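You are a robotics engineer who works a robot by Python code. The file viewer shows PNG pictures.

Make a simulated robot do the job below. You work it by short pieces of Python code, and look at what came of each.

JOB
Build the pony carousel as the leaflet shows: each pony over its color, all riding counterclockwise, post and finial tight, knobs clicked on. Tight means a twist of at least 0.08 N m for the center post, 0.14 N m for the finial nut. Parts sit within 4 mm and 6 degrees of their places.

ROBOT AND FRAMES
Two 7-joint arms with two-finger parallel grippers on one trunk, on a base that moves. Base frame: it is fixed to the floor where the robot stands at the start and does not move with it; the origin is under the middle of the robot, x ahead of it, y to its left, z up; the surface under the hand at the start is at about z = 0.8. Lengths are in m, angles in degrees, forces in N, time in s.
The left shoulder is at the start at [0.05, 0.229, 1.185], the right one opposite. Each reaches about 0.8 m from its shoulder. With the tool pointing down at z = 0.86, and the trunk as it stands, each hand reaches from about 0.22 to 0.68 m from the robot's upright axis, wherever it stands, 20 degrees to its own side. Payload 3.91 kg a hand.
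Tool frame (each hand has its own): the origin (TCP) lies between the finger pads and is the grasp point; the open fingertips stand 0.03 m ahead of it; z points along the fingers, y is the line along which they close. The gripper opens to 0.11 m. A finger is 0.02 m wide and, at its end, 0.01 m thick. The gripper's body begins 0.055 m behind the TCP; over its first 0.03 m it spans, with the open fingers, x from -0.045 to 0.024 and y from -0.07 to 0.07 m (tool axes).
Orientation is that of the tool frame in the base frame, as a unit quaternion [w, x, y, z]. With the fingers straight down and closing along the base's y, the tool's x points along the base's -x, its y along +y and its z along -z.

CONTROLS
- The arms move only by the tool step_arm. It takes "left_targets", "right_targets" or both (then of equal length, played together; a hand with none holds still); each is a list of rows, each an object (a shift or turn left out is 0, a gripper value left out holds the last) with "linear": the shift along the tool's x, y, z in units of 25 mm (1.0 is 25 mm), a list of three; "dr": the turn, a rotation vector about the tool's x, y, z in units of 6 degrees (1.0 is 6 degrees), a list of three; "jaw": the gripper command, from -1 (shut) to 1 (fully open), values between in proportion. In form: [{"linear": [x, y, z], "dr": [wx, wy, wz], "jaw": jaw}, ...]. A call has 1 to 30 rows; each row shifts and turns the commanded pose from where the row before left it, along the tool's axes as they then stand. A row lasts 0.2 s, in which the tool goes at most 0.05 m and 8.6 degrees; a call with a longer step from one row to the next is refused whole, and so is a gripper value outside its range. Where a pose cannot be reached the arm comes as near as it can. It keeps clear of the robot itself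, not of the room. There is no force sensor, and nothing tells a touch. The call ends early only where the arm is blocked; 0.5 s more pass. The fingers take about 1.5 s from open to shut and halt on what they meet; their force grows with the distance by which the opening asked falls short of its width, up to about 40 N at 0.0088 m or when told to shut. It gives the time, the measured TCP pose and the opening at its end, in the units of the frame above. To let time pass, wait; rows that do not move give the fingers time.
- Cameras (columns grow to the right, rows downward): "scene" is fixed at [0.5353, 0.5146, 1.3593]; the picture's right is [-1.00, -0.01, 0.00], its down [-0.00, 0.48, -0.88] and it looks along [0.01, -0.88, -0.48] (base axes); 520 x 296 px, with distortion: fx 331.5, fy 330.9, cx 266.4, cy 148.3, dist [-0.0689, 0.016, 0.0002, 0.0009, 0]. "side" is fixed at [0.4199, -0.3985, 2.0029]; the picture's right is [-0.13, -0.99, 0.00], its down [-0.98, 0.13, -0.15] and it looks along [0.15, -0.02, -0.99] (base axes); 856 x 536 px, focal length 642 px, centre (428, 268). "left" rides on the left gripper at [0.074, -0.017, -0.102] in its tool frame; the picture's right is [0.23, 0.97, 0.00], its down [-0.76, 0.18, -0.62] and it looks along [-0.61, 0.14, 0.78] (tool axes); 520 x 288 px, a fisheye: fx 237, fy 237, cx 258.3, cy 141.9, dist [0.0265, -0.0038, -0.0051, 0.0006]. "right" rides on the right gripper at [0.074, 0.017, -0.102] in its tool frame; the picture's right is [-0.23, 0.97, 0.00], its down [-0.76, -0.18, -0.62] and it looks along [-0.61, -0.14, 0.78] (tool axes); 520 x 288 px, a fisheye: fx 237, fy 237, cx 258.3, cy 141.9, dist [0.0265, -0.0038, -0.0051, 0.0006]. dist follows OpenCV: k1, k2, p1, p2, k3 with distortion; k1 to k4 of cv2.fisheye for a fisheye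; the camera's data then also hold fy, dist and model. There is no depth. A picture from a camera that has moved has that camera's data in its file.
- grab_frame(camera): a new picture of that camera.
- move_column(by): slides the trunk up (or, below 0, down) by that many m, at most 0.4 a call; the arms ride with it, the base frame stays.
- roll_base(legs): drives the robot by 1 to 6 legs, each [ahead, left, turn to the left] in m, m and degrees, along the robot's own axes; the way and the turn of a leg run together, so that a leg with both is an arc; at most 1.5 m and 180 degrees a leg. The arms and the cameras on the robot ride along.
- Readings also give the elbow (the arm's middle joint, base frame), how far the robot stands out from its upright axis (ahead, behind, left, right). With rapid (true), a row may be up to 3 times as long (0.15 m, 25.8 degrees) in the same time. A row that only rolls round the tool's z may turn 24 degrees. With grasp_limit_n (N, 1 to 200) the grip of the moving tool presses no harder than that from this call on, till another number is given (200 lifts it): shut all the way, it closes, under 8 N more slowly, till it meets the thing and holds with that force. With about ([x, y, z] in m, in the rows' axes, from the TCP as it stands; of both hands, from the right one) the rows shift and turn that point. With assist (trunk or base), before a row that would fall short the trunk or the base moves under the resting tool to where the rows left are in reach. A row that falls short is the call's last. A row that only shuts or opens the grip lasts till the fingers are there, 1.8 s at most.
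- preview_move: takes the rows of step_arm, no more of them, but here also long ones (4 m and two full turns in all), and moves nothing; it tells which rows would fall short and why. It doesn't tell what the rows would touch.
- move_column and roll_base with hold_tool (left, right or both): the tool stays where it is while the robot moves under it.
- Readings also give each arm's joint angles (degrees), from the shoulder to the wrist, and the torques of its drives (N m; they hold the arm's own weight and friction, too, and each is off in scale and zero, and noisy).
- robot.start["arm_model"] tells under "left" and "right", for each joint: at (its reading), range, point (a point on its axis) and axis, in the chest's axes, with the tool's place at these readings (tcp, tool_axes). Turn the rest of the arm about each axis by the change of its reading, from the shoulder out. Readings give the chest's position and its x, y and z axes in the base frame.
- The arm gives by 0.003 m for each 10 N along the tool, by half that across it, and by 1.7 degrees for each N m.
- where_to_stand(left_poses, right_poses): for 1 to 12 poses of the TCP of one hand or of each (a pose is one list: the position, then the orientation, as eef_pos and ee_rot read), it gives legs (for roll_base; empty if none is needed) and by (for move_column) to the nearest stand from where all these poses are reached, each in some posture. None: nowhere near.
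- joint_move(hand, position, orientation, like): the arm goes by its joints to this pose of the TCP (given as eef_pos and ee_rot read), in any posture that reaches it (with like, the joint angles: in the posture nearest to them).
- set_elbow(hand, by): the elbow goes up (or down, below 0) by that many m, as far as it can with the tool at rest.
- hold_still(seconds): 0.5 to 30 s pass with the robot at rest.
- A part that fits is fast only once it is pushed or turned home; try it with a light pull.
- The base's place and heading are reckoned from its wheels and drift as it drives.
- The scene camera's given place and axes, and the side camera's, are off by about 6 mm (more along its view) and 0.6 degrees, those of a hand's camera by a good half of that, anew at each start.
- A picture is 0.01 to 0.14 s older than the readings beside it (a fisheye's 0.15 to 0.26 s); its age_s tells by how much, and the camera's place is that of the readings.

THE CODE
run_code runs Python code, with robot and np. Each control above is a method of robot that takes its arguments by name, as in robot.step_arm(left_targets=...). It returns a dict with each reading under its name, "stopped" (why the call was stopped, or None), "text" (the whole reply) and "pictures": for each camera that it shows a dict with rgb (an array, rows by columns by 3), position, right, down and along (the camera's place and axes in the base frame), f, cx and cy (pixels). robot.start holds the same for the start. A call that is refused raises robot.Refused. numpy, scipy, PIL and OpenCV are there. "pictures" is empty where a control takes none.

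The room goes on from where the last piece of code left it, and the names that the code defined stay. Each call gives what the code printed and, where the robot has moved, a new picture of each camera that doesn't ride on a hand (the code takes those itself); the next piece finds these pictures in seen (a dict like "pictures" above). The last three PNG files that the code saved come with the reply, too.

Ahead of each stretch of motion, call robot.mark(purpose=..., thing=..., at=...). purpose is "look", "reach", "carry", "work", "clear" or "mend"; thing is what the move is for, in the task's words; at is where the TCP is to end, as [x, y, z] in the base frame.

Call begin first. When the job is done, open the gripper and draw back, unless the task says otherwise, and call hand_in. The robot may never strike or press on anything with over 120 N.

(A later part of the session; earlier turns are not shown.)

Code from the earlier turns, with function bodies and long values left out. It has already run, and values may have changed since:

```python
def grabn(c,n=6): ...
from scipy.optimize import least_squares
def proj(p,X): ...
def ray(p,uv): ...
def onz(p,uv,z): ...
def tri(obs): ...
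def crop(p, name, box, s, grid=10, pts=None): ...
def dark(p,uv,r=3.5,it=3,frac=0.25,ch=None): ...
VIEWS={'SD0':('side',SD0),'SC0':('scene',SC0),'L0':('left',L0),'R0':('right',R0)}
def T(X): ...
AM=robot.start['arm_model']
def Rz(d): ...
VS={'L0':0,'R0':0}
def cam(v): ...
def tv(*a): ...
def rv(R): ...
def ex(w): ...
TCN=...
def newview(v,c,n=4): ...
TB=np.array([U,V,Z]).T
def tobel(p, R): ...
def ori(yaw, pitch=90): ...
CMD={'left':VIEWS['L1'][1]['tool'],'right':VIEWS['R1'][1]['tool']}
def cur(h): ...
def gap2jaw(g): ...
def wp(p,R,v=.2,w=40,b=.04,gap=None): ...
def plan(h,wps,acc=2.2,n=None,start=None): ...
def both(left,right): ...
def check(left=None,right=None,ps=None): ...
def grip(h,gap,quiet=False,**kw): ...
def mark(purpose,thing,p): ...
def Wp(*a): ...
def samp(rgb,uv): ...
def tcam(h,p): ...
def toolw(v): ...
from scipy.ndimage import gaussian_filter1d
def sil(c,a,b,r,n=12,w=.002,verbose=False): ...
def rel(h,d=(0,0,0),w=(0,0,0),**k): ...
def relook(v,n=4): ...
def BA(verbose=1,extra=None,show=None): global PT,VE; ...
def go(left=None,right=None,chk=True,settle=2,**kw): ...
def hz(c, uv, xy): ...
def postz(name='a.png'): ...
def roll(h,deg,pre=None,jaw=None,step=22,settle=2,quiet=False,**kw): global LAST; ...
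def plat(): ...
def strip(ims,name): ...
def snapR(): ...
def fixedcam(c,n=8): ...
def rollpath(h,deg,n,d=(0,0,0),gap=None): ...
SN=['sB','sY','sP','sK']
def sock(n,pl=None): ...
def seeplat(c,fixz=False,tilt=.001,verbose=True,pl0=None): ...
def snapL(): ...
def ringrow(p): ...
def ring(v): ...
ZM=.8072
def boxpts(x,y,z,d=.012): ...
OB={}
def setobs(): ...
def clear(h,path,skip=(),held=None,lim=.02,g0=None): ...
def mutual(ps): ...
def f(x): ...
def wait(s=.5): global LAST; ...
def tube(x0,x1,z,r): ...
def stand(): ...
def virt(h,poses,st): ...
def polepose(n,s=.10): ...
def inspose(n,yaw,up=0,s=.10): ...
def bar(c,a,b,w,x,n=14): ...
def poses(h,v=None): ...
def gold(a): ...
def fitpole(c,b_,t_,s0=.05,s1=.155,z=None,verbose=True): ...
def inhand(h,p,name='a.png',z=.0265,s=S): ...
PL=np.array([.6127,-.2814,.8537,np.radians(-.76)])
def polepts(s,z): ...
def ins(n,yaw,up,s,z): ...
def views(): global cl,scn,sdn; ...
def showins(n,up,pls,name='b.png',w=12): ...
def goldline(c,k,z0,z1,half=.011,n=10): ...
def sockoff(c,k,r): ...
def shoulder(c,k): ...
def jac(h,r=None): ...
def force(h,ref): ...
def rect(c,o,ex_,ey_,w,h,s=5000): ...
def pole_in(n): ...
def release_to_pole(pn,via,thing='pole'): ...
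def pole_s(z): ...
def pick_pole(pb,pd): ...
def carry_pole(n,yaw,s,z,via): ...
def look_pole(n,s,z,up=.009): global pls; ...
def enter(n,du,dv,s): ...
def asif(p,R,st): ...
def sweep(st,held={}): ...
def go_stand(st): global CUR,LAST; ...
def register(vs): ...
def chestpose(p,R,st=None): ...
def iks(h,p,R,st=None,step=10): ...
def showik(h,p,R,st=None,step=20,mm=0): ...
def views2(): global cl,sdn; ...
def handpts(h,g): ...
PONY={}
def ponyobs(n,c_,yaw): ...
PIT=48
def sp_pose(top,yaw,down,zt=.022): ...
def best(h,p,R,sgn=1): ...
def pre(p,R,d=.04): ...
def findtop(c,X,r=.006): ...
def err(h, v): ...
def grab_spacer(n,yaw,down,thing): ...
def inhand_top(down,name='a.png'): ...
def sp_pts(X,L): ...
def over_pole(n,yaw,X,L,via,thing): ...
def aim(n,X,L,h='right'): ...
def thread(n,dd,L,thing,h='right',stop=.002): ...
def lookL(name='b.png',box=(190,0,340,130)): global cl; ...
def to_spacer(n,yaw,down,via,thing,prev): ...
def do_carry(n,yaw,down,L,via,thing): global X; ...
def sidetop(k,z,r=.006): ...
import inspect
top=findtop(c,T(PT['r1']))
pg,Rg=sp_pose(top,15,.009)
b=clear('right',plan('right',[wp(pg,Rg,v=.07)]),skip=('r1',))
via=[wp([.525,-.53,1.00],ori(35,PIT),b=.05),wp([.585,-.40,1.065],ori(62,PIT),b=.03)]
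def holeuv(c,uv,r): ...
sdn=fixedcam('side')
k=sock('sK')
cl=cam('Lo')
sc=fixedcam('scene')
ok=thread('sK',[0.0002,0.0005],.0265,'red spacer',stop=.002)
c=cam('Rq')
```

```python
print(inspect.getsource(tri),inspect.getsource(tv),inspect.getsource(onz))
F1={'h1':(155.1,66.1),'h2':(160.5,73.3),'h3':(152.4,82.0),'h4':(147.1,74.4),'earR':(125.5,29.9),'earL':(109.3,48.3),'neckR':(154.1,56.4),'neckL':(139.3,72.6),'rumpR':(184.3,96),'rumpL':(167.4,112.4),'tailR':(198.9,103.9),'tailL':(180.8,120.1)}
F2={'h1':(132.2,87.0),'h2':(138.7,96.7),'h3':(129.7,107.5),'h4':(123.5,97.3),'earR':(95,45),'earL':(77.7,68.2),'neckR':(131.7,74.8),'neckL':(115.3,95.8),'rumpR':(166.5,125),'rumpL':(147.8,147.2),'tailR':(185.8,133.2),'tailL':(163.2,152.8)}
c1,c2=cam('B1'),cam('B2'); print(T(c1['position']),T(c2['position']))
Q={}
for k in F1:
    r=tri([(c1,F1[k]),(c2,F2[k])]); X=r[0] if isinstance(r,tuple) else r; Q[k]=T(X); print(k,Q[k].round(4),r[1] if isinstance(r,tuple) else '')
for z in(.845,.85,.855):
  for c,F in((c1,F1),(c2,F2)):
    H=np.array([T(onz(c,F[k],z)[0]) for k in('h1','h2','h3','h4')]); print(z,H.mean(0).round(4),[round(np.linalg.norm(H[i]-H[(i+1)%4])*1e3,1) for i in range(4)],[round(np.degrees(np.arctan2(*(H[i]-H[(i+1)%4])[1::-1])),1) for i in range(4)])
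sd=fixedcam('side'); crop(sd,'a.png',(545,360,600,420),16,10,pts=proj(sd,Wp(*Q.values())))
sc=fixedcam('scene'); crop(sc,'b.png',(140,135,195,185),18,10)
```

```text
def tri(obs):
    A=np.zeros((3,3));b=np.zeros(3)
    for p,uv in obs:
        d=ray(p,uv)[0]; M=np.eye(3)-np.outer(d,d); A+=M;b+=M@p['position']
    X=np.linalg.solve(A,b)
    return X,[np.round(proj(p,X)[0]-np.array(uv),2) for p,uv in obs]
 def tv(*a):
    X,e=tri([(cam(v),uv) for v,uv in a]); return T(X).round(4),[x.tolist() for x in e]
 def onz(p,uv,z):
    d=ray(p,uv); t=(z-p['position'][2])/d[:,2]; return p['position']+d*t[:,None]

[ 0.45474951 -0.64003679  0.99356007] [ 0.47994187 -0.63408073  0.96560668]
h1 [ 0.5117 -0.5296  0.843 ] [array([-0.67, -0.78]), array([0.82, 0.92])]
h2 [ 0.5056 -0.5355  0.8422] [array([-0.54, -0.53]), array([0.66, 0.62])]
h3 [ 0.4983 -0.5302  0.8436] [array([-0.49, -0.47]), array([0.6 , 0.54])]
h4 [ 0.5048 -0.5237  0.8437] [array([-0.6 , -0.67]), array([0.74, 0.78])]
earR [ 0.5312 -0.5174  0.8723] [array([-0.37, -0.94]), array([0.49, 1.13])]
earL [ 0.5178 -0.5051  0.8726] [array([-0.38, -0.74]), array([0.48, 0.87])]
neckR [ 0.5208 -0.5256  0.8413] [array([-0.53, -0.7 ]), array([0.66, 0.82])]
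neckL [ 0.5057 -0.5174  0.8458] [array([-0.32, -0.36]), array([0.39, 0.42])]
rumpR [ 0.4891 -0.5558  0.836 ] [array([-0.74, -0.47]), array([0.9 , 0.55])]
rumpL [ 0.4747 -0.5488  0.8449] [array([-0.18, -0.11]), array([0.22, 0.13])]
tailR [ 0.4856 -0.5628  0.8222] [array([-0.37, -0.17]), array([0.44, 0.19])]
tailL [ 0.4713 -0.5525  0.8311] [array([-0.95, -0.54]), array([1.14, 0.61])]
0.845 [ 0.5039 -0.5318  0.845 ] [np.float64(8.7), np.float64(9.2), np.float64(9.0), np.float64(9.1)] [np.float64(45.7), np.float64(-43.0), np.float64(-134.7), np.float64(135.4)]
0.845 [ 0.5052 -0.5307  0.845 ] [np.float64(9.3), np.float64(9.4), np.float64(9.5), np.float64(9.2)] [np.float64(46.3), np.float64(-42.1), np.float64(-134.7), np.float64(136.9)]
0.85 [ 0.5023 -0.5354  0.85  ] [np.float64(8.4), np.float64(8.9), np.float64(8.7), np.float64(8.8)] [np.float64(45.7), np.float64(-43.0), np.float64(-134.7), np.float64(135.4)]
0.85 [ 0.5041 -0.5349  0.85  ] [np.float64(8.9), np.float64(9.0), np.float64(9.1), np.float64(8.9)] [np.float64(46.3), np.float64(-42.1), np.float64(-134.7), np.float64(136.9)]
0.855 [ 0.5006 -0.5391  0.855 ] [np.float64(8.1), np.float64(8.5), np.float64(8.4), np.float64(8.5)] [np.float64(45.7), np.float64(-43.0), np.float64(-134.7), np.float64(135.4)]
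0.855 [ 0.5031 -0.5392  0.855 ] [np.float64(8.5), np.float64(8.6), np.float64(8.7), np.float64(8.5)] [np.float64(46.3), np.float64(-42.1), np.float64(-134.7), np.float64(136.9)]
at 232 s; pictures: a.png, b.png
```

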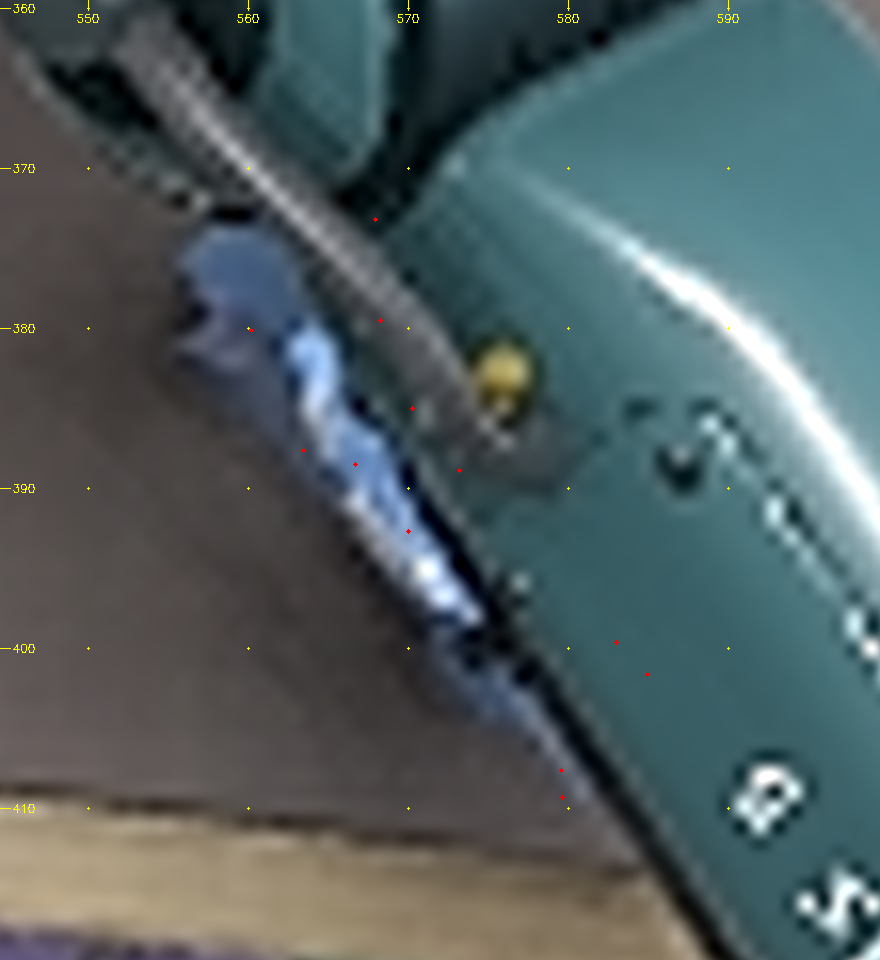

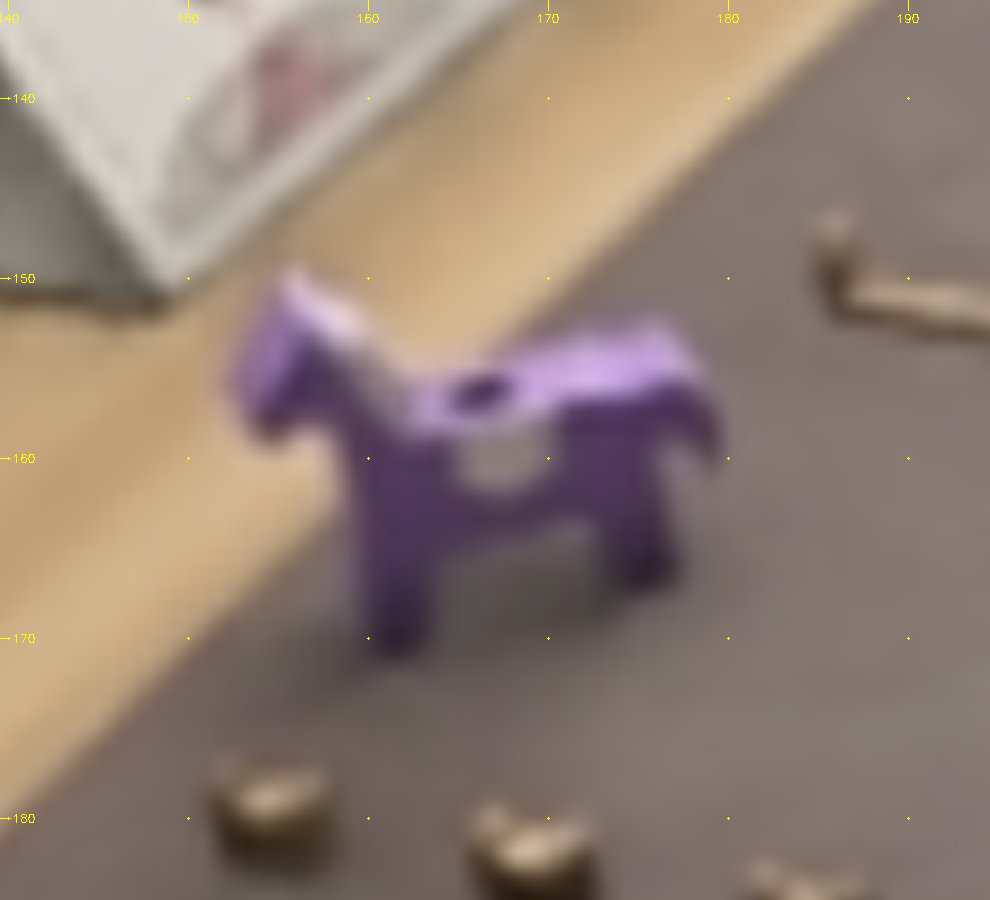

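```python
print(AM['right']['range'],AM['left']['range'])
# pony profile from the scene camera (purple pony, near side plane)
cP,yP=PONY['hP'][0],PONY['hP'][1]; print(PONY)
d=Rz(yP)@[1,0,0]; nrm=Rz(yP)@[0,1,0]
def onplane(c,uv,P0,n):
    r=T(ray(c,uv)[0]); o=T(c['position']); return o+r*((P0-o)@n)/(r@n)
# anchor the near plane by the feet on the mat
f1=T(onz(sc,(161.5,171.2),ZM)[0]); f2=T(onz(sc,(175.5,167.4),ZM)[0]); print(f1,f2,np.degrees(np.arctan2(*(f1-f2)[1::-1])),(f1-cP)@nrm,(f2-cP)@nrm)
P0=cP+nrm*((f1+f2)/2-cP)@nrm if False else cP+nrm*(((f1+f2)/2-cP)@nrm)
for k,uv in dict(f1=(161.5,171.2),f2=(175.5,167.4),belly=(168,164.8),back=(167.5,157.8),rump=(176.8,155.8),tail=(179.3,160.5),ear=(157.3,152.5),nose=(154.5,159),neck=(162.5,158.6),chest=(158.5,160)).items():
    X_=onplane(sc,uv,P0,nrm); print(k,round((X_-cP)@d*1e3,1),round((X_[2]-ZM)*1e3,1))
print(T(onz(sc,(166.3,156.3),.85)[0]),T(onz(sc,(166.3,156.3),.845)[0]))
u0=proj(sd,TB@cP)[0]; uv=dark(sd,u0); print(u0,uv)
print(tri([(sd,uv if not isinstance(uv,tuple) else uv[0]),(sc,(166.3,156.3))]))
```

```text
[[-66.0, 170.0], [-23.0, 147.0], [-147.0, 147.0], [2.0, 144.0], [-164.0, 164.0], [-115.0, 115.0], [-172.0, 172.0]] [[-66.0, 170.0], [-23.0, 147.0], [-147.0, 147.0], [2.0, 144.0], [-164.0, 164.0], [-115.0, 115.0], [-172.0, 172.0]]
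{'hB': (array([ 0.50324367, -0.53450057,  0.85020267]), np.float64(46.47292677018808)), 'hY': (array([ 0.71353077, -0.63628014,  0.85017461]), np.float64(78.59513874197353)), 'hK': (array([0.51678796, 0.14971806, 0.85020644]), np.float64(-78.62753286881757)), 'hP': (array([ 0.89402705, -0.11001153,  0.8502241 ]), np.float64(43.52020420312462))}
[ 0.90573025 -0.09003744  0.8072    ] [ 0.87504318 -0.12114741  0.8072    ] 45.39209102079797 0.0064248988287765076 0.004997509439832884
f1 22.1 -0.4
f2 -21.3 0.4
belly -0.1 16.1
back -2.0 40.5
rump -30.4 39.7
tail -35.9 21.4
ear 24.6 66.2
nose 35.8 46.9
neck 12.8 41.9
chest 25.0 40.4
[ 0.89436826 -0.11079761  0.85      ] [ 0.89935743 -0.11806323  0.845     ]
[364.36673347 150.01827326] [364.54609175 150.1847585 ]
(array([ 0.83515508, -0.33719791,  0.85030404]), [array([-0.02, -0.08]), array([0.05, 0.01])])
at 232 s; pictures: none, as the robot has not moved
```

```python
PONY['hB']=(np.array([.5031,-.5350,.850]),46.2)
HY={'hB':('sB',90,.056),'hK':('sK',0,.0265),'hP':('sP',-90,.056),'hY':('sY',180,.0265)}
TH=.025
def pg_pose(c_,yaw,pit,side=0,s=-.019,dz=.011,zt=.022):
    R=ori(yaw+side,pit); return np.array(c_)+Rz(yaw+side)@[s,0,0]-[0,0,dz]-R[:,2]*zt,R
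def pony_poses(n,pit,side=0,s=-.019):
    k,y,L=HY[n]; y+=np.degrees(PL[3])
    return [pg_pose(*PONY[n],pit,side,s),pg_pose(sock(k)+[0,0,.161+TH],y,pit,side,s),pg_pose(sock(k)+[0,0,L+TH],y,pit,side,s)]
def bq(h,p,R,st=None):
    o=[]
    for sgn in(1,-1):
        c=[x for x in iks(h,p,R,st) if x[1][5]*sgn>0 and 10<=x[0]<=130]
        if c:
            x=max(c,key=lambda x:x[3])
            if x[3]>-5: o.append((x[0],x[1].round().astype(int).tolist(),round(x[3])))
    return o
for n,h,side in(('hB','right',0),('hK','left',0),('hP','left',0),('hP','right',180),('hY','right',180),('hY','right',0),('hY','left',180)):
    print('==',n,h,side)
    for p,R in pony_poses(n,28,side): print('  ',p.round(3),bq(h,p,R))
```

```text
== hB right 0
   [ 0.477 -0.563  0.849] [(60, [-12, 45, 4, 98, -74, 64, -79], 46), (60, [-12, 45, 4, 98, 106, -64, 101], 46)]
   [ 0.678 -0.321  1.039] [(90, [84, 28, -91, 72, -32, 65, -82], 50), (60, [66, 24, -58, 72, 119, -78, 111], 37)]
   [ 0.678 -0.321  0.934] [(90, [74, 24, -92, 63, -34, 63, -93], 47), (60, [57, 21, -60, 63, 117, -75, 98], 40)]
== hK left 0
   [0.509 0.187 0.85 ] [(60, [-41, 24, 51, 100, -74, 96, -97], 19), (60, [-41, 24, 51, 100, 106, -96, 83], 19)]
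   [ 0.573 -0.347  1.039] [(120, [108, -13, -112, 104, -123, 105, 135], 10), (120, [108, -13, -112, 104, 57, -105, -45], 10)]
   [ 0.573 -0.347  0.905] [(20, [23, -9, -69, 94, 135, 101, 73], 14), (20, [23, -9, -69, 94, -45, -101, -107], 14)]
== hP left 0
   [ 0.866 -0.136  0.85 ] [(110, [74, 5, -116, 46, -141, 87, 124], 23), (110, [74, 5, -116, 46, 39, -87, -56], 28)]
   [ 0.547 -0.242  1.039] [(10, [13, 7, -13, 135, -123, 92, -24], 9), (10, [13, 7, -13, 135, 57, -92, 156], 9)]
   [ 0.547 -0.242  0.934] [(10, [-2, 9, -14, 127, -124, 78, -43], 17), (10, [-2, 9, -14, 127, 56, -78, 137], 17)]
== hP right 180
   [ 0.922 -0.084  0.85 ] []
   [ 0.546 -0.319  1.039] [(50, [43, 35, -39, 108, -71, 79, -52], 36), (50, [43, 35, -39, 108, 109, -79, 128], 36)]
   [ 0.546 -0.319  0.934] [(60, [39, 39, -52, 101, -70, 69, -69], 43), (60, [39, 39, -52, 101, 110, -69, 111], 43)]
== hY right 180
   [ 0.721 -0.599  0.85 ] []
   [ 0.575 -0.215  1.039] [(120, [110, 0, -115, 129, -147, 88, 125], 15), (10, [17, -8, -57, 129, -28, -94, -152], 15)]
   [ 0.575 -0.215  0.905] [(10, [7, 5, -61, 118, 146, 70, 44], 18), (10, [7, 5, -61, 118, -34, -70, -136], 26)]
== hY right 0
   [ 0.706 -0.674  0.85 ] []
   [ 0.652 -0.216  1.039] []
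   [ 0.652 -0.216  0.905] []
== hY left 180
   [ 0.721 -0.599  0.85 ] []
   [ 0.575 -0.215  1.039] [(130, [119, 0, -121, 133, -121, 102, 151], 11), (130, [119, 0, -121, 133, 59, -102, -29], 11)]
   [ 0.575 -0.215  0.905] [(10, [5, 8, -58, 121, 128, 94, 62], 21), (10, [5, 8, -58, 121, -52, -94, -118], 21)]
at 232 s; pictures: none, as the robot has not moved
```

```python
sd=fixedcam('side',10)
ims=[]
for h,box in(('left',(195,230,335,345)),('right',(455,275,595,390))):
    p,R=cur(h); pts=[p+R@[x,y,z] for x in(.024,) for y in(-.058,.058) for z in(-.055,-.085,-.115)]
    crop(sd,'a.png' if h=='left' else 'b.png',box,8,10,pts=proj(sd,Wp(*pts)))
c=tcam('right',grabn('right',3)); crop(c,'c.png',(0,0,520,288),2.5,20,pts=proj(c,np.array([[x,y,z] for x in(.024,) for y in(-.07,-.058,.058,.07) for z in(-.055,-.085)])))
```

```text
at 232 s; pictures: a.png, b.png, c.png
```

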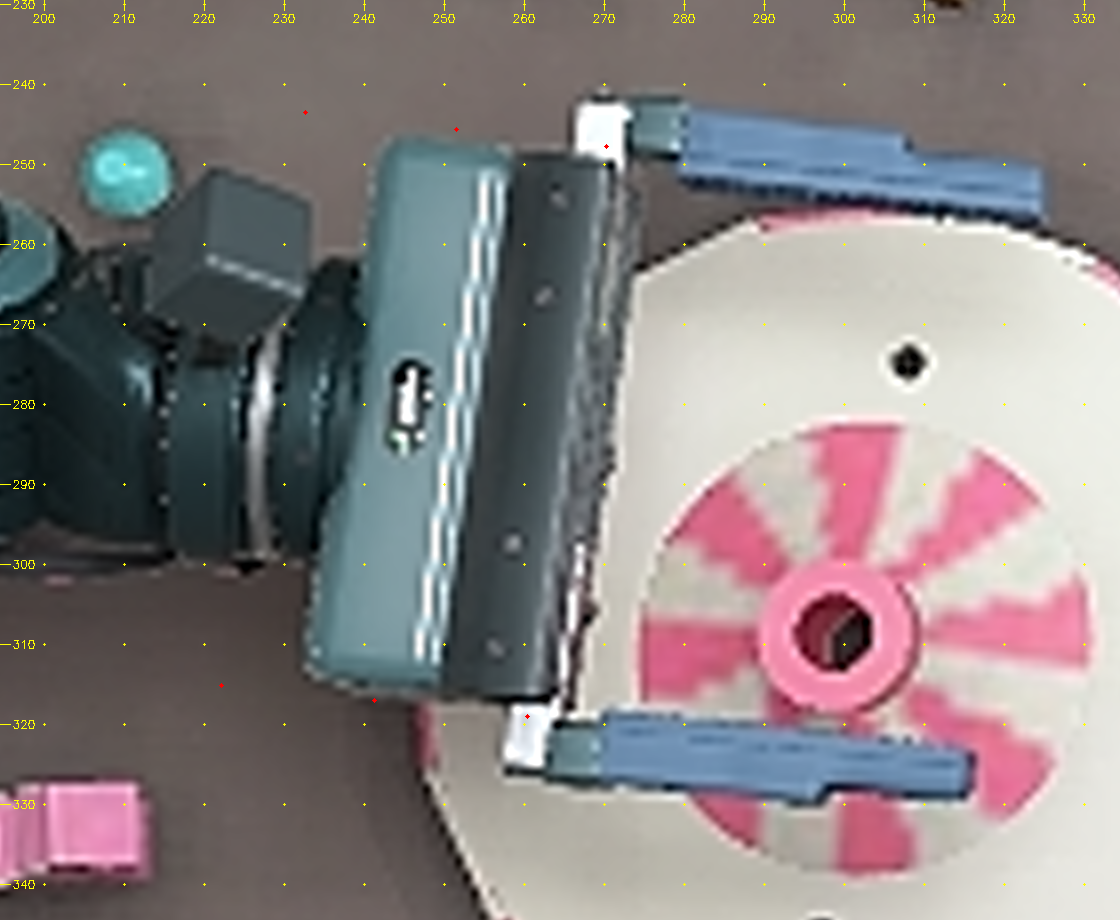

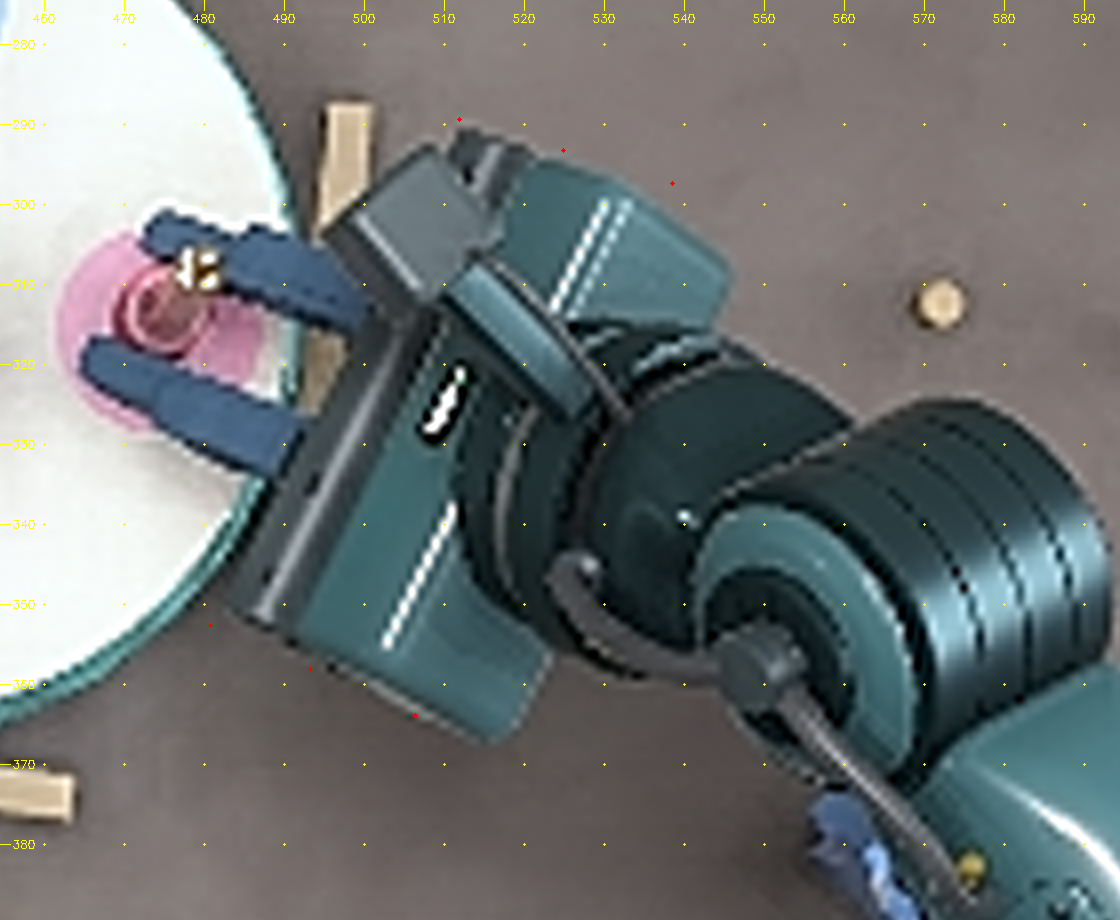

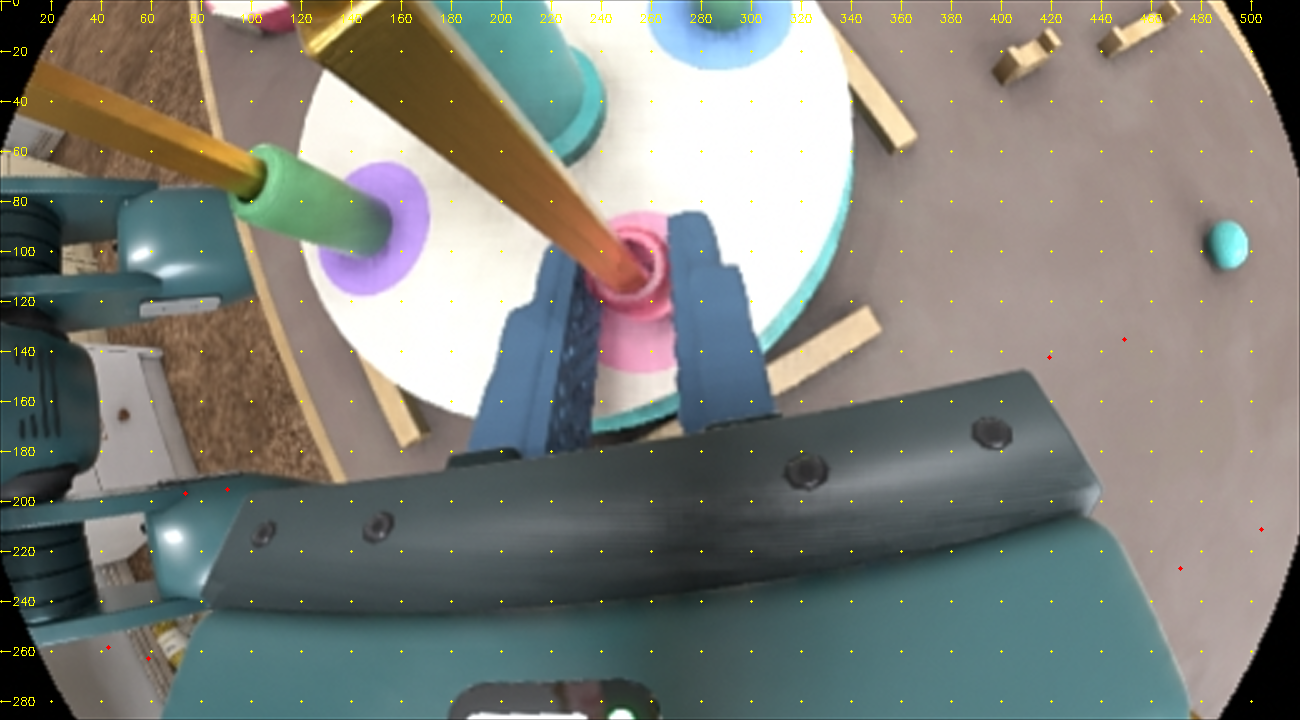

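```python
def handpts(h,g):
    o={}; o['finger']=np.concatenate([boxpts((-.0105,.0105),(s*g/2,s*(g/2+t)),z,.005) for s in(1,-1) for t,z in((.010,(.005,.03)),(.015,(-.055,.005)))])
    o['body']=np.r_[boxpts((-.026,.024),(-.0565,.0565),(-.108,-.055),.005),boxpts((-.05,-.02),(-.025,.025),(-.115,-.06),.007)]
    cp,cR=TCN[h]; o['camera']=np.r_[boxpts((-.017,.017),(-.017,.017),(-.035,.004),.006)@cR.T+cp,boxpts((.03,.075),(cp[1]-.012,cp[1]+.012),(-.15,-.115),.008)]
    A=np.linspace(0,6.283,24,endpoint=False); o['wrist']=np.array([[.047*np.cos(a),.047*np.sin(a),z] for a in A for z in np.linspace(-.24,-.115,9)])
    return o
for pit in(45,60):
  for n,h,side in(('hB','right',0),('hK','left',0),('hP','left',0),('hY','right',180)):
    print('==',pit,n,h,side)
    for p,R in pony_poses(n,pit,side): print('  ',p.round(3),bq(h,p,R))
S4=(.24,-.29,0)
for pit in(45,60):
  for n,h,side in(('hK','left',0),('hP','left',0),('hP','right',0),('hY','right',180),('hY','right',0)):
    print('== S4',pit,n,h,side)
    for p,R in pony_poses(n,pit,side): print('  ',p.round(3),bq(h,p,R,S4))
```

```text
== 45 hB right 0
   [ 0.479 -0.56   0.855] [(50, [-7, 41, 6, 106, -99, 76, -60], 38), (50, [-7, 41, 6, 106, 81, -76, 120], 38)]
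   [ 0.678 -0.317  1.044] [(90, [89, 25, -90, 75, -50, 68, -67], 47), (80, [83, 25, -79, 75, 121, -73, 117], 42)]
   [ 0.678 -0.317  0.939] [(90, [79, 24, -93, 70, -53, 62, -75], 47), (80, [73, 23, -82, 70, 117, -67, 108], 46)]
== 45 hK left 0
   [0.51  0.184 0.855] [(60, [-44, 25, 52, 113, -88, 93, -87], 22), (60, [-44, 25, 52, 113, 92, -93, 93], 22)]
   [ 0.577 -0.347  1.044] [(120, [112, -7, -108, 103, -109, 92, 128], 16), (120, [112, -7, -108, 103, 71, -92, -52], 16)]
   [ 0.577 -0.347  0.91 ] [(100, [84, -7, -111, 96, -135, 98, 128], 16), (100, [84, -7, -111, 96, 45, -98, -52], 16)]
== 45 hP left 0
   [ 0.869 -0.134  0.855] [(110, [80, 11, -114, 52, -126, 79, 118], 33), (110, [80, 11, -114, 52, 54, -79, -62], 33)]
   [ 0.547 -0.246  1.044] [(30, [33, 19, -29, 133, -120, 98, -4], 11), (100, [102, 47, -105, 133, 78, -37, -160], 11)]
   [ 0.547 -0.246  0.939] [(10, [8, 7, -21, 128, -138, 96, -31], 16), (10, [8, 7, -21, 128, 42, -96, 149], 16)]
== 45 hY right 180
   [ 0.72  -0.602  0.855] []
   [ 0.579 -0.215  1.044] [(90, [89, 9, -91, 124, -136, 94, 95], 20), (90, [89, 9, -91, 124, 44, -94, -85], 20)]
   [ 0.579 -0.215  0.91 ] [(120, [100, -3, -126, 117, -145, 72, 125], 19), (90, [77, 8, -108, 117, 24, -85, -78], 27)]
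== 60 hB right 0
   [ 0.482 -0.557  0.858] [(60, [1, 52, -8, 111, -107, 76, -45], 33), (60, [1, 52, -8, 111, 73, -76, 135], 33)]
   [ 0.678 -0.312  1.048] [(100, [99, 21, -99, 76, -55, 69, -59], 44), (90, [93, 21, -89, 76, 116, -75, 124], 40)]
   [ 0.678 -0.312  0.943] [(90, [82, 20, -93, 74, -69, 66, -61], 43), (90, [82, 20, -93, 74, 111, -66, 119], 43)]
== 60 hK left 0
   [0.511 0.179 0.858] [(60, [-45, 27, 50, 123, -101, 93, -76], 21), (60, [-45, 27, 50, 123, 79, -93, 104], 21)]
   [ 0.582 -0.347  1.048] [(110, [107, -1, -101, 98, -101, 90, 117], 22), (110, [107, -1, -101, 98, 79, -90, -63], 22)]
   [ 0.582 -0.347  0.913] [(90, [80, -1, -101, 95, -128, 94, 117], 21), (90, [80, -1, -101, 95, 52, -94, -63], 21)]
== 60 hP left 0
   [ 0.872 -0.131  0.858] [(100, [79, 17, -103, 51, -119, 77, 106], 38), (100, [79, 17, -103, 51, 61, -77, -74], 38)]
   [ 0.547 -0.251  1.048] [(60, [62, 30, -55, 127, -106, 90, 13], 17), (100, [104, 38, -99, 127, 90, -54, -162], 10)]
   [ 0.547 -0.251  0.943] [(40, [33, 23, -45, 125, -129, 94, -4], 19), (110, [102, 33, -119, 125, 70, -38, -152], 19)]
== 60 hY right 180
   [ 0.719 -0.607  0.858] [(80, [72, 7, -82, 26, -133, 84, 107], 24), (30, [63, 1, -32, 26, -1, -89, -83], 24)]
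   [ 0.584 -0.215  1.048] [(100, [101, 9, -94, 115, -111, 83, 91], 29), (100, [101, 9, -94, 115, 69, -83, -89], 29)]
   [ 0.584 -0.215  0.913] [(90, [80, 8, -102, 111, -135, 81, 92], 29), (90, [80, 8, -102, 111, 45, -81, -88], 31)]
== S4 45 hK left 0
   [0.51  0.184 0.855] [(80, [-38, 58, 31, 88, -70, 87, -102], 28), (80, [-38, 58, 31, 88, 110, -87, 78], 28)]
   [ 0.577 -0.347  1.044] [(120, [115, -5, -105, 124, -114, 90, 131], 18), (120, [115, -5, -105, 124, 66, -90, -49], 18)]
   [ 0.577 -0.347  0.91 ] [(100, [85, -6, -116, 117, -142, 99, 130], 16), (100, [85, -6, -116, 117, 38, -99, -50], 16)]
== S4 45 hP left 0
   [ 0.869 -0.134  0.855] [(110, [81, 9, -116, 61, -131, 74, 114], 31), (100, [76, 11, -107, 61, 41, -78, -69], 34)]
   [ 0.547 -0.246  1.044] [(30, [30, 22, -24, 136, -103, 101, -16], 8), (30, [30, 22, -24, 136, 77, -101, 164], 8)]
   [ 0.547 -0.246  0.939] [(20, [8, 17, -21, 132, -120, 99, -39], 12), (20, [8, 17, -21, 132, 60, -99, 141], 12)]
== S4 45 hP right 0
   [ 0.869 -0.134  0.855] [(80, [68, -13, -91, 32, -112, 30, 9], 10), (110, [76, -15, -118, 32, 94, -21, -168], 4)]
   [ 0.547 -0.246  1.044] [(120, [110, -20, -107, 83, -62, 114, -173], -1), (130, [116, -22, -113, 83, 124, -109, 3], 1)]
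   [ 0.547 -0.246  0.939] [(110, [92, -21, -113, 79, -76, 112, -170], 2), (110, [92, -21, -113, 79, 104, -112, 10], 2)]
== S4 45 hY right 180
   [ 0.72  -0.602  0.855] [(120, [88, 26, -127, 78, -103, 94, 157], 15), (120, [88, 26, -127, 78, 77, -94, -23], 20)]
   [ 0.579 -0.215  1.044] [(110, [106, -7, -100, 119, -118, 99, 127], 16), (110, [106, -7, -100, 119, 62, -99, -53], 16)]
   [ 0.579 -0.215  0.91 ] [(100, [85, -9, -115, 113, -140, 99, 130], 14), (100, [85, -9, -115, 113, 40, -99, -50], 14)]
== S4 45 hY right 0
   [ 0.707 -0.67   0.855] [(100, [55, 67, -78, 71, -46, 63, -98], 52), (80, [32, 61, -41, 71, 115, -73, 89], 42)]
   [ 0.648 -0.216  1.044] [(130, [104, -13, -125, 46, -18, 104, -130], 10), (120, [101, -12, -116, 46, 153, -106, 54], 9)]
   [ 0.648 -0.216  0.91 ] [(90, [76, -14, -97, 34, -60, 106, -129], 9), (90, [76, -14, -97, 34, 120, -106, 51], 9)]
== S4 60 hK left 0
   [0.511 0.179 0.858] [(70, [-35, 53, 36, 100, -90, 90, -90], 25), (70, [-35, 53, 36, 100, 90, -90, 90], 25)]
   [ 0.582 -0.347  1.048] [(110, [109, 2, -98, 118, -104, 88, 117], 25), (110, [109, 2, -98, 118, 76, -88, -63], 25)]
   [ 0.582 -0.347  0.913] [(100, [88, -1, -110, 115, -127, 87, 121], 22), (100, [88, -1, -110, 115, 53, -87, -59], 22)]
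== S4 60 hP left 0
   [ 0.872 -0.131  0.858] [(100, [79, 13, -104, 57, -121, 72, 99], 36), (90, [74, 14, -94, 57, 51, -76, -84], 37)]
   [ 0.547 -0.251  1.048] [(50, [52, 29, -44, 134, -99, 99, -3], 10), (130, [137, 32, -133, 134, 125, -27, 160], 10)]
   [ 0.547 -0.251  0.943] [(40, [28, 28, -42, 132, -119, 97, -20], 12), (40, [28, 28, -42, 132, 61, -97, 160], 12)]
== S4 60 hP right 0
   [ 0.872 -0.131  0.858] []
   [ 0.547 -0.251  1.048] [(110, [107, -9, -99, 94, -68, 107, -169], 3), (120, [114, -11, -105, 94, 118, -100, 8], 12)]
   [ 0.547 -0.251  0.943] [(100, [90, -10, -104, 92, -84, 105, -167], 5), (110, [97, -12, -110, 92, 103, -98, 12], 11)]
== S4 60 hY right 180
   [ 0.719 -0.607  0.858] [(100, [79, 40, -103, 85, -112, 95, 151], 20), (110, [87, 38, -116, 85, 75, -88, -27], 27)]
   [ 0.584 -0.215  1.048] [(110, [109, -2, -98, 114, -103, 88, 118], 21), (110, [109, -2, -98, 114, 77, -88, -62], 21)]
   [ 0.584 -0.215  0.913] [(90, [80, -2, -104, 111, -131, 94, 117], 21), (90, [80, -2, -104, 111, 49, -94, -63], 21)]
== S4 60 hY right 0
   [ 0.708 -0.666  0.858] [(100, [66, 68, -87, 80, -64, 60, -80], 55), (90, [49, 67, -64, 80, 107, -66, 103], 49)]
   [ 0.644 -0.216  1.048] [(110, [103, -4, -105, 63, -44, 95, -116], 19), (110, [103, -4, -105, 63, 136, -95, 64], 19)]
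   [ 0.644 -0.216  0.913] [(90, [80, -5, -96, 59, -69, 93, -117], 18), (90, [80, -5, -96, 59, 111, -93, 63], 18)]
at 232 s; pictures: none, as the robot has not moved
```

```python
PP=60
def pony_pts(side=0,s=-.019):
    # the held pony in the tool frame
    p,R=pg_pose([0,0,0],0,PP,side,s)
    X_=np.r_[boxpts((-.030,.026),(-.009,.009),(-.025,0),.005),boxpts((-.037,-.03),(-.009,.009),(-.022,0),.005),boxpts((.017,.040),(-.009,.009),(0,.024),.005),boxpts((.014,.027),(-.009,.009),(-.043,-.025),.005),boxpts((-.028,-.015),(-.009,.009),(-.043,-.025),.005)]
    return (X_-p)@R
def clear_at(h,poses_,gap,**k):
    sv=CMD[h]; CMD[h]=tobel(*poses_[0]); path=[]
    for (a,Ra),(b,Rb) in zip(poses_,poses_[1:]): path+=[(a+(b-a)*f,Ra@ex(f*rv(Ra.T@Rb)),gap2jaw(gap)) for f in np.linspace(0,1,9)[1:]]
    try: return clear(h,path,**k)
    finally: CMD[h]=sv
for n,h,side in(('hB','right',0),('hK','left',0),('hP','left',0),('hY','right',180)):
    P3=pony_poses(n,PP,side); print(n); clear_at(h,P3[1:]+[(pre(*P3[2],.12),P3[2][1])],.03)
p0,R0_=cur('right'); pg,Rg=pony_poses('hB',PP)[0]
rw=[wp(pre(p0,R0_,.045),R0_,v=.12,b=.02,gap=.034),wp([.53,-.50,.945],ori(55,56),b=.04),wp(pre(pg,Rg,.05),Rg)]
ps=both(None,rw); clear('right',ps['right']); check(ps=ps)
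```

```text
hB
right clearances: {'finger-polesB': (11, 1), 'finger-sleeve': (19, 4), 'body-polesK': (4, 7), 'finger-spB': (13, 7)}
hK
left clearances: {'finger-polesK': (11, 1), 'finger-sleeve': (18, 3), 'body-polesP': (4, 9), 'body-sleeve': (16, 6), 'finger-spK': (13, 7), 'camera-post': (19, 7)}
hP
left clearances: {'finger-polesP': (11, 1), 'finger-sleeve': (18, 4), 'body-polesY': (4, 7), 'finger-spP': (13, 7), 'body-sleeve': (20, 7)}
hY
right clearances: {'finger-polesY': (11, 1), 'finger-sleeve': (18, 3), 'body-polesP': (4, 9), 'body-sleeve': (16, 6), 'finger-spY': (13, 7), 'camera-post': (19, 7)}
right clearances: {'finger-base': (8, 0), 'finger-polesK': (11, 0), 'finger-spK': (6, 0), 'camera-polesK': (8, 0)}
11 rows: every row is in reach
at 232 s; pictures: scene, side
```

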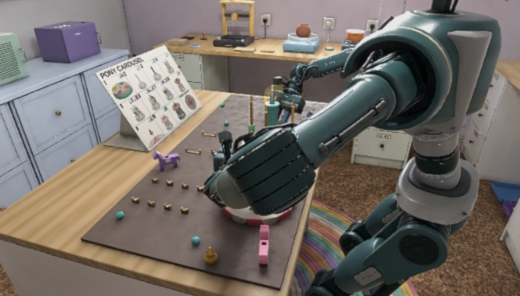

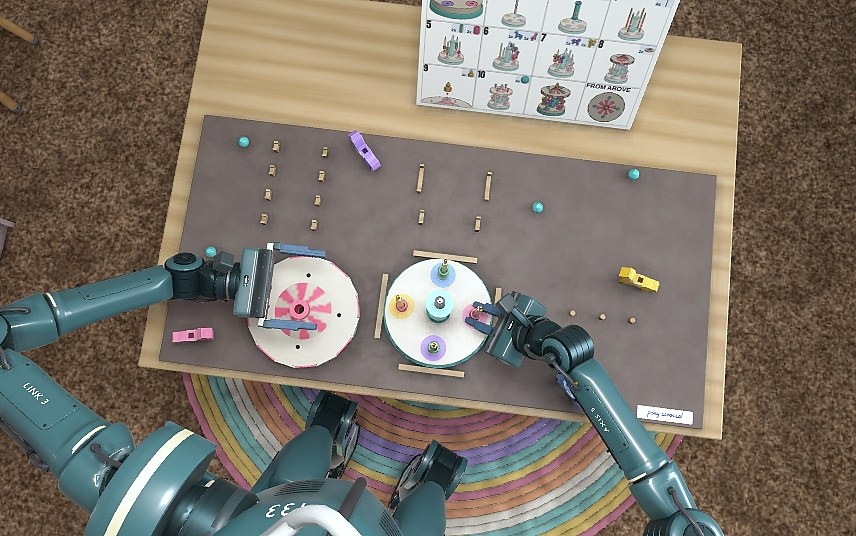

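```python
mark('clear','red spacer',pre(p0,R0_,.045)); grip('right',.034,quiet=True)
mark('reach','blue pony',pg); go(right=rw)
def sqfit(c,Xc,ex_,ey_,a=.009,it=3,verbose=True):
    """fit the square hole (dark) in the plane through Xc spanned by ex_,ey_ (camera's coordinates); returns centre, turn, side"""
    g=c['rgb'].astype(float).mean(2); x=np.array([0,0,0,a,a],float)
    for i in range(it):
        E=[]; e1=np.cos(x[2])*ex_+np.sin(x[2])*ey_; e2=-np.sin(x[2])*ex_+np.cos(x[2])*ey_; C=Xc+x[0]*ex_+x[1]*ey_; w=(.003,.0018,.0012,.0012)[i]
        for k,(nn,tt) in enumerate(((e1,e2),(-e1,e2),(e2,e1),(-e2,e1))):
            for f in np.linspace(-.3,.3,7):
                ts=x[3+k//2]/2+np.linspace(-w,w,61); P_=C+tt*f*a+nn*ts[:,None]; S=samp(c['rgb'],proj(c,P_)).mean(1)
                d=np.gradient(gaussian_filter1d(S,2,mode='nearest')); j=d.argmax(); m=np.clip(d-.5*d[j],0,None)*(np.abs(ts-ts[j])<.001)
                E.append((k,C+tt*f*a+nn*(m*ts).sum()/max(m.sum(),1e-9)-Xc))
        def f_(x):
            e1=np.cos(x[2])*ex_+np.sin(x[2])*ey_; e2=-np.sin(x[2])*ex_+np.cos(x[2])*ey_; C=x[0]*ex_+x[1]*ey_
            return [((P_-C)@(e1,-e1,e2,-e2)[k]-x[3+k//2]/2)/.0001 for k,P_ in E]
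        s=least_squares(f_,x,x_scale=[.001,.001,.02,.001,.001],loss='soft_l1'); x=s.x
    if verbose: print('hole d mm',(x[:2]*1e3).round(2),'turn',np.degrees(x[2]).round(1),'sides',(x[3:]*1e3).round(2),'cost',round(s.cost,1))
    return Xc+x[0]*ex_+x[1]*ey_,np.degrees(x[2]),x[3:]
def see_pony(n,h):
    newview('Pp',h,4); c=cam('Pp'); c0,y0=PONY[n]; u0=proj(c,TB@c0)[0]; uv=dark(c,u0,r=9); c1=onz(c,uv,c0[2])[0]
    X_,t,sd_=sqfit(c,c1,TB@Rz(y0)@[1,0,0],TB@Rz(y0)@[0,1,0]); X_=T(X_); print(n,X_.round(4),'moved',((X_-c0)*1e3).round(1),'yaw',round(y0+t,1))
    pts=[X_+Rz(y0+t)@[a*.0045,b*.0045,0] for a in(1,-1) for b in(1,-1)]+[X_+Rz(y0+t)@[a,b*.009,0] for a in(.009,-.01,-.02,-.028) for b in(1,-1)]
    crop(c,'a.png',(170,0,330,150),7,10,pts=proj(c,Wp(*pts))); poses(h,'Pp'); return X_,y0+t
cB,yB=see_pony('hB','right')
```

```text
11 rows: every row is in reach
right at [ 0.4669 -0.5737  0.9026] err mm [1.9 1.  1.2] deg [-0.09  0.1  -0.11] gap 0.034 
   q [64.3, 83.4, -86.1, 114.3, -81.1, 47.6, -42.9] tq [7.18, 5.35, 7.24, 1.15, 0.27, -0.49, -0.04] elbow [ 0.12 -0.69  1.16]
t 235.6 chest z 1.1863 stopped None
hole d mm [0.11 0.13] turn -1.3 sides [9.2  9.21] cost 8.9
hB [ 0.5026 -0.5346  0.85  ] moved [-0.5  0.4  0. ] yaw 44.9
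right {'read': [1.9, 1.0, 1.2], 'fk': [1.9, 1.7, -1.2], 'cam': [1.0, -0.4, 1.3]} [ 0.465  -0.5747  0.9014]
at 236 s; pictures: scene, side, a.png
```

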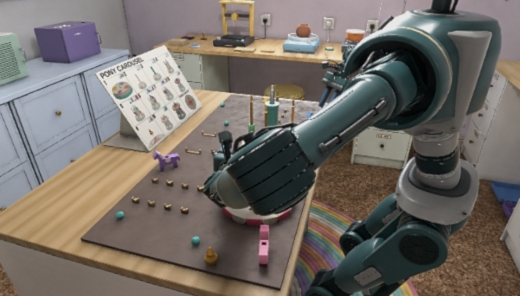

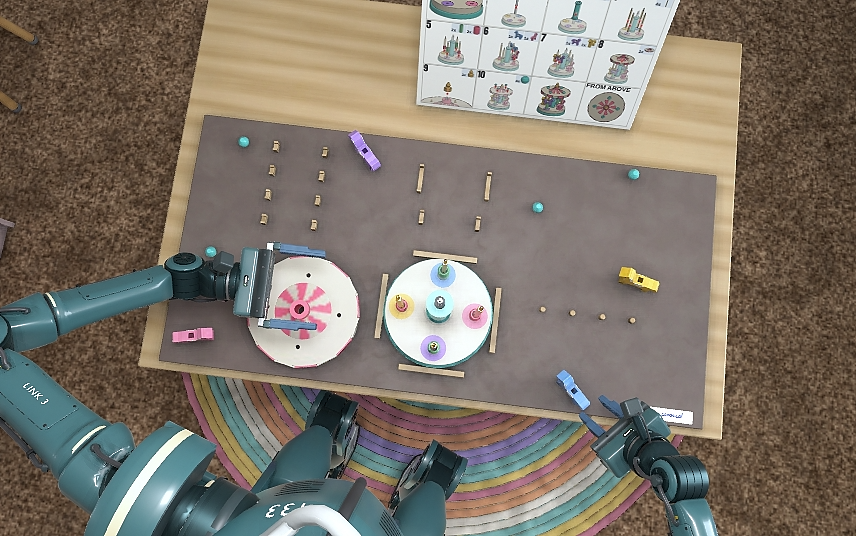

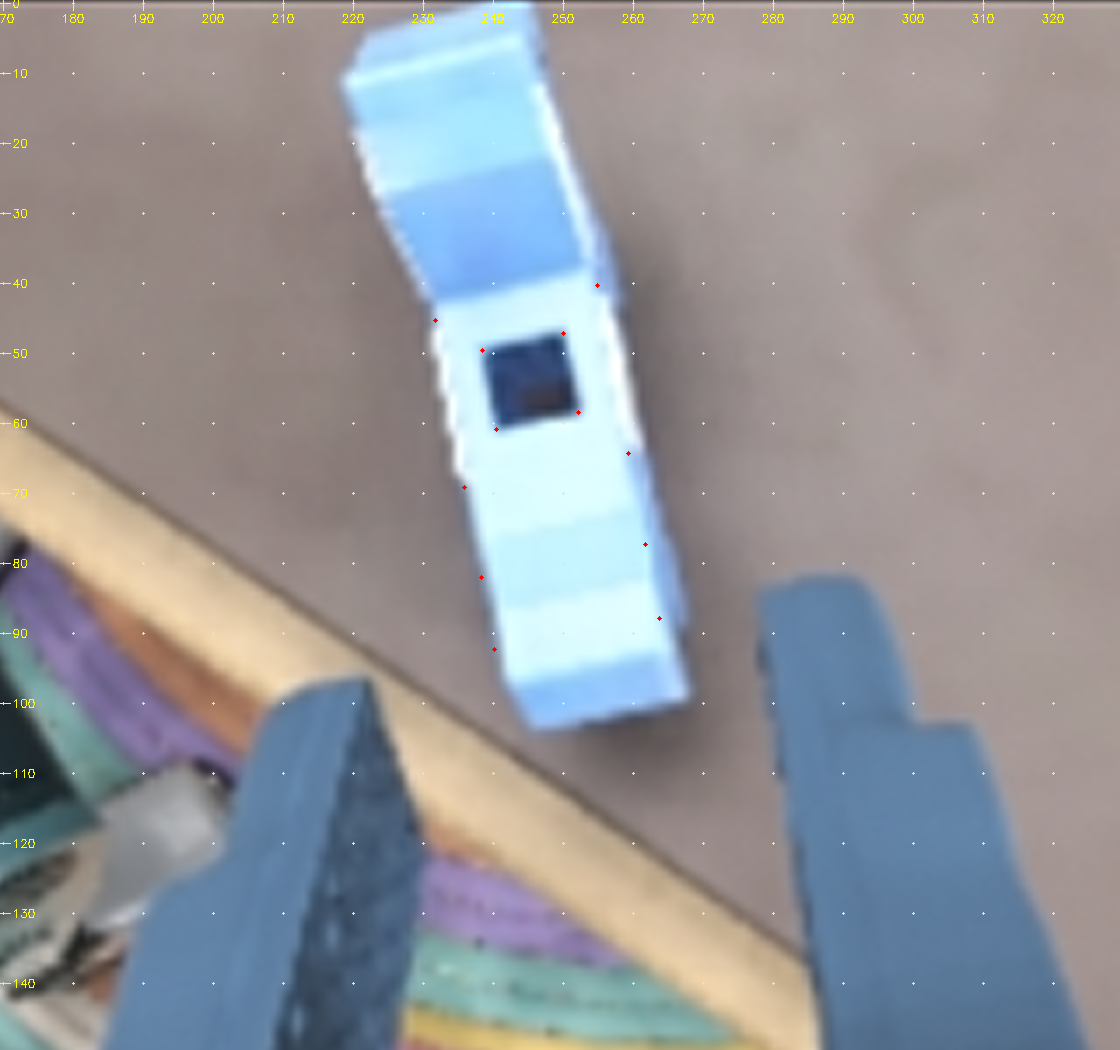

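```python
def grab_pony(n,h,c_,yaw,side,thing,s=-.019):
    p,R=pg_pose(c_,yaw,PP,side,s); e=np.clip((T(toolw('Pp')[0])-cur(h)[0])*.6,-.001,.001)
    mark('reach',thing,p); go(**{h:[wp(p-e,R,v=.08)]},chk=False,settle=0,quiet=True); grip(h,0,grasp_limit_n=22)
    for i in range(5): OB.pop(n+str(i),None)
def hole_in_hand(h,side=0,s=-.019,name=None,X0=None):
    c=tcam(h,grabn(h,4)); p,R=pg_pose([0,0,0],0,PP,side,s); X0=-p@R if X0 is None else X0
    uv=dark(c,proj(c,X0)[0],r=11); r_=ray(c,uv)[0]; up=R[2]; X1=c['position']+r_*((X0-c['position'])@up)/(r_@up)
    X_,t,sd_=sqfit(c,X1,R[0],R[1]); print('hole in hand (along, left) mm',(R@(X_-X0)*1e3).round(1))
    if name: crop(c,name,(190,20,320,150),8,10,pts=proj(c,[X_+R[0]*a*.0046+R[1]*b*.0046 for a in(1,-1) for b in(1,-1)]))
    return X_,t
def pony_over(n,h,Xh,side,via,thing,gapz=.006):
    k,y,L=HY[n]; R=ori(y+np.degrees(PL[3])+side,PP); p=sock(k)+[0,0,.155+gapz+TH]-R@Xh; p0,R0_=cur(h)
    w=[wp(p0+[0,0,.05],R0_,v=.1,b=.022)]+via+[wp(p+[0,0,.028],R,b=.012),wp(p,R,v=.06)]; ps={h:plan(h,w)}; b=clear(h,ps[h],held=pony_pts(side)); mutual(ps)
    return w,p,b
grab_pony('hB','right',cB,45.8,0,'blue pony')
wait(.5) if False else None
import time; time.sleep(.3)
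XB,tB=hole_in_hand('right',name='a.png')
w,p,b=pony_over('hB','right',XB,0,[wp([.56,-.50,1.02],ori(62,PP),b=.05),wp([.672,-.385,1.085],ori(87,PP),b=.035)],'blue pony'); check(right=w)
```

```text
right at [ 0.4824 -0.5565  0.8593] err mm [ 1.6 -0.1  2. ] deg [ 0.25 -0.08 -0.02] gap 0.0173 
   q [62.4, 76.9, -90.8, 110.6, -85.9, 41.2, -39.6] tq [7.37, 4.47, 6.57, 1.22, 0.14, -0.49, -0.02] elbow [ 0.15 -0.7   1.15]
t 238.9 chest z 1.1896 stopped None
hole d mm [0.07 0.12] turn 0.1 sides [9.07 9.23] cost 7.1
hole in hand (along, left) mm [-0.7 -0.6 -0. ]
right clearances: {'held-mat': (1, 0), 'held-polesB': (6, 16), 'finger-polesB': (16, 16)}
hands apart 219 at row 16
17 rows: every row is in reach
at 239 s; pictures: scene, side, a.png
```

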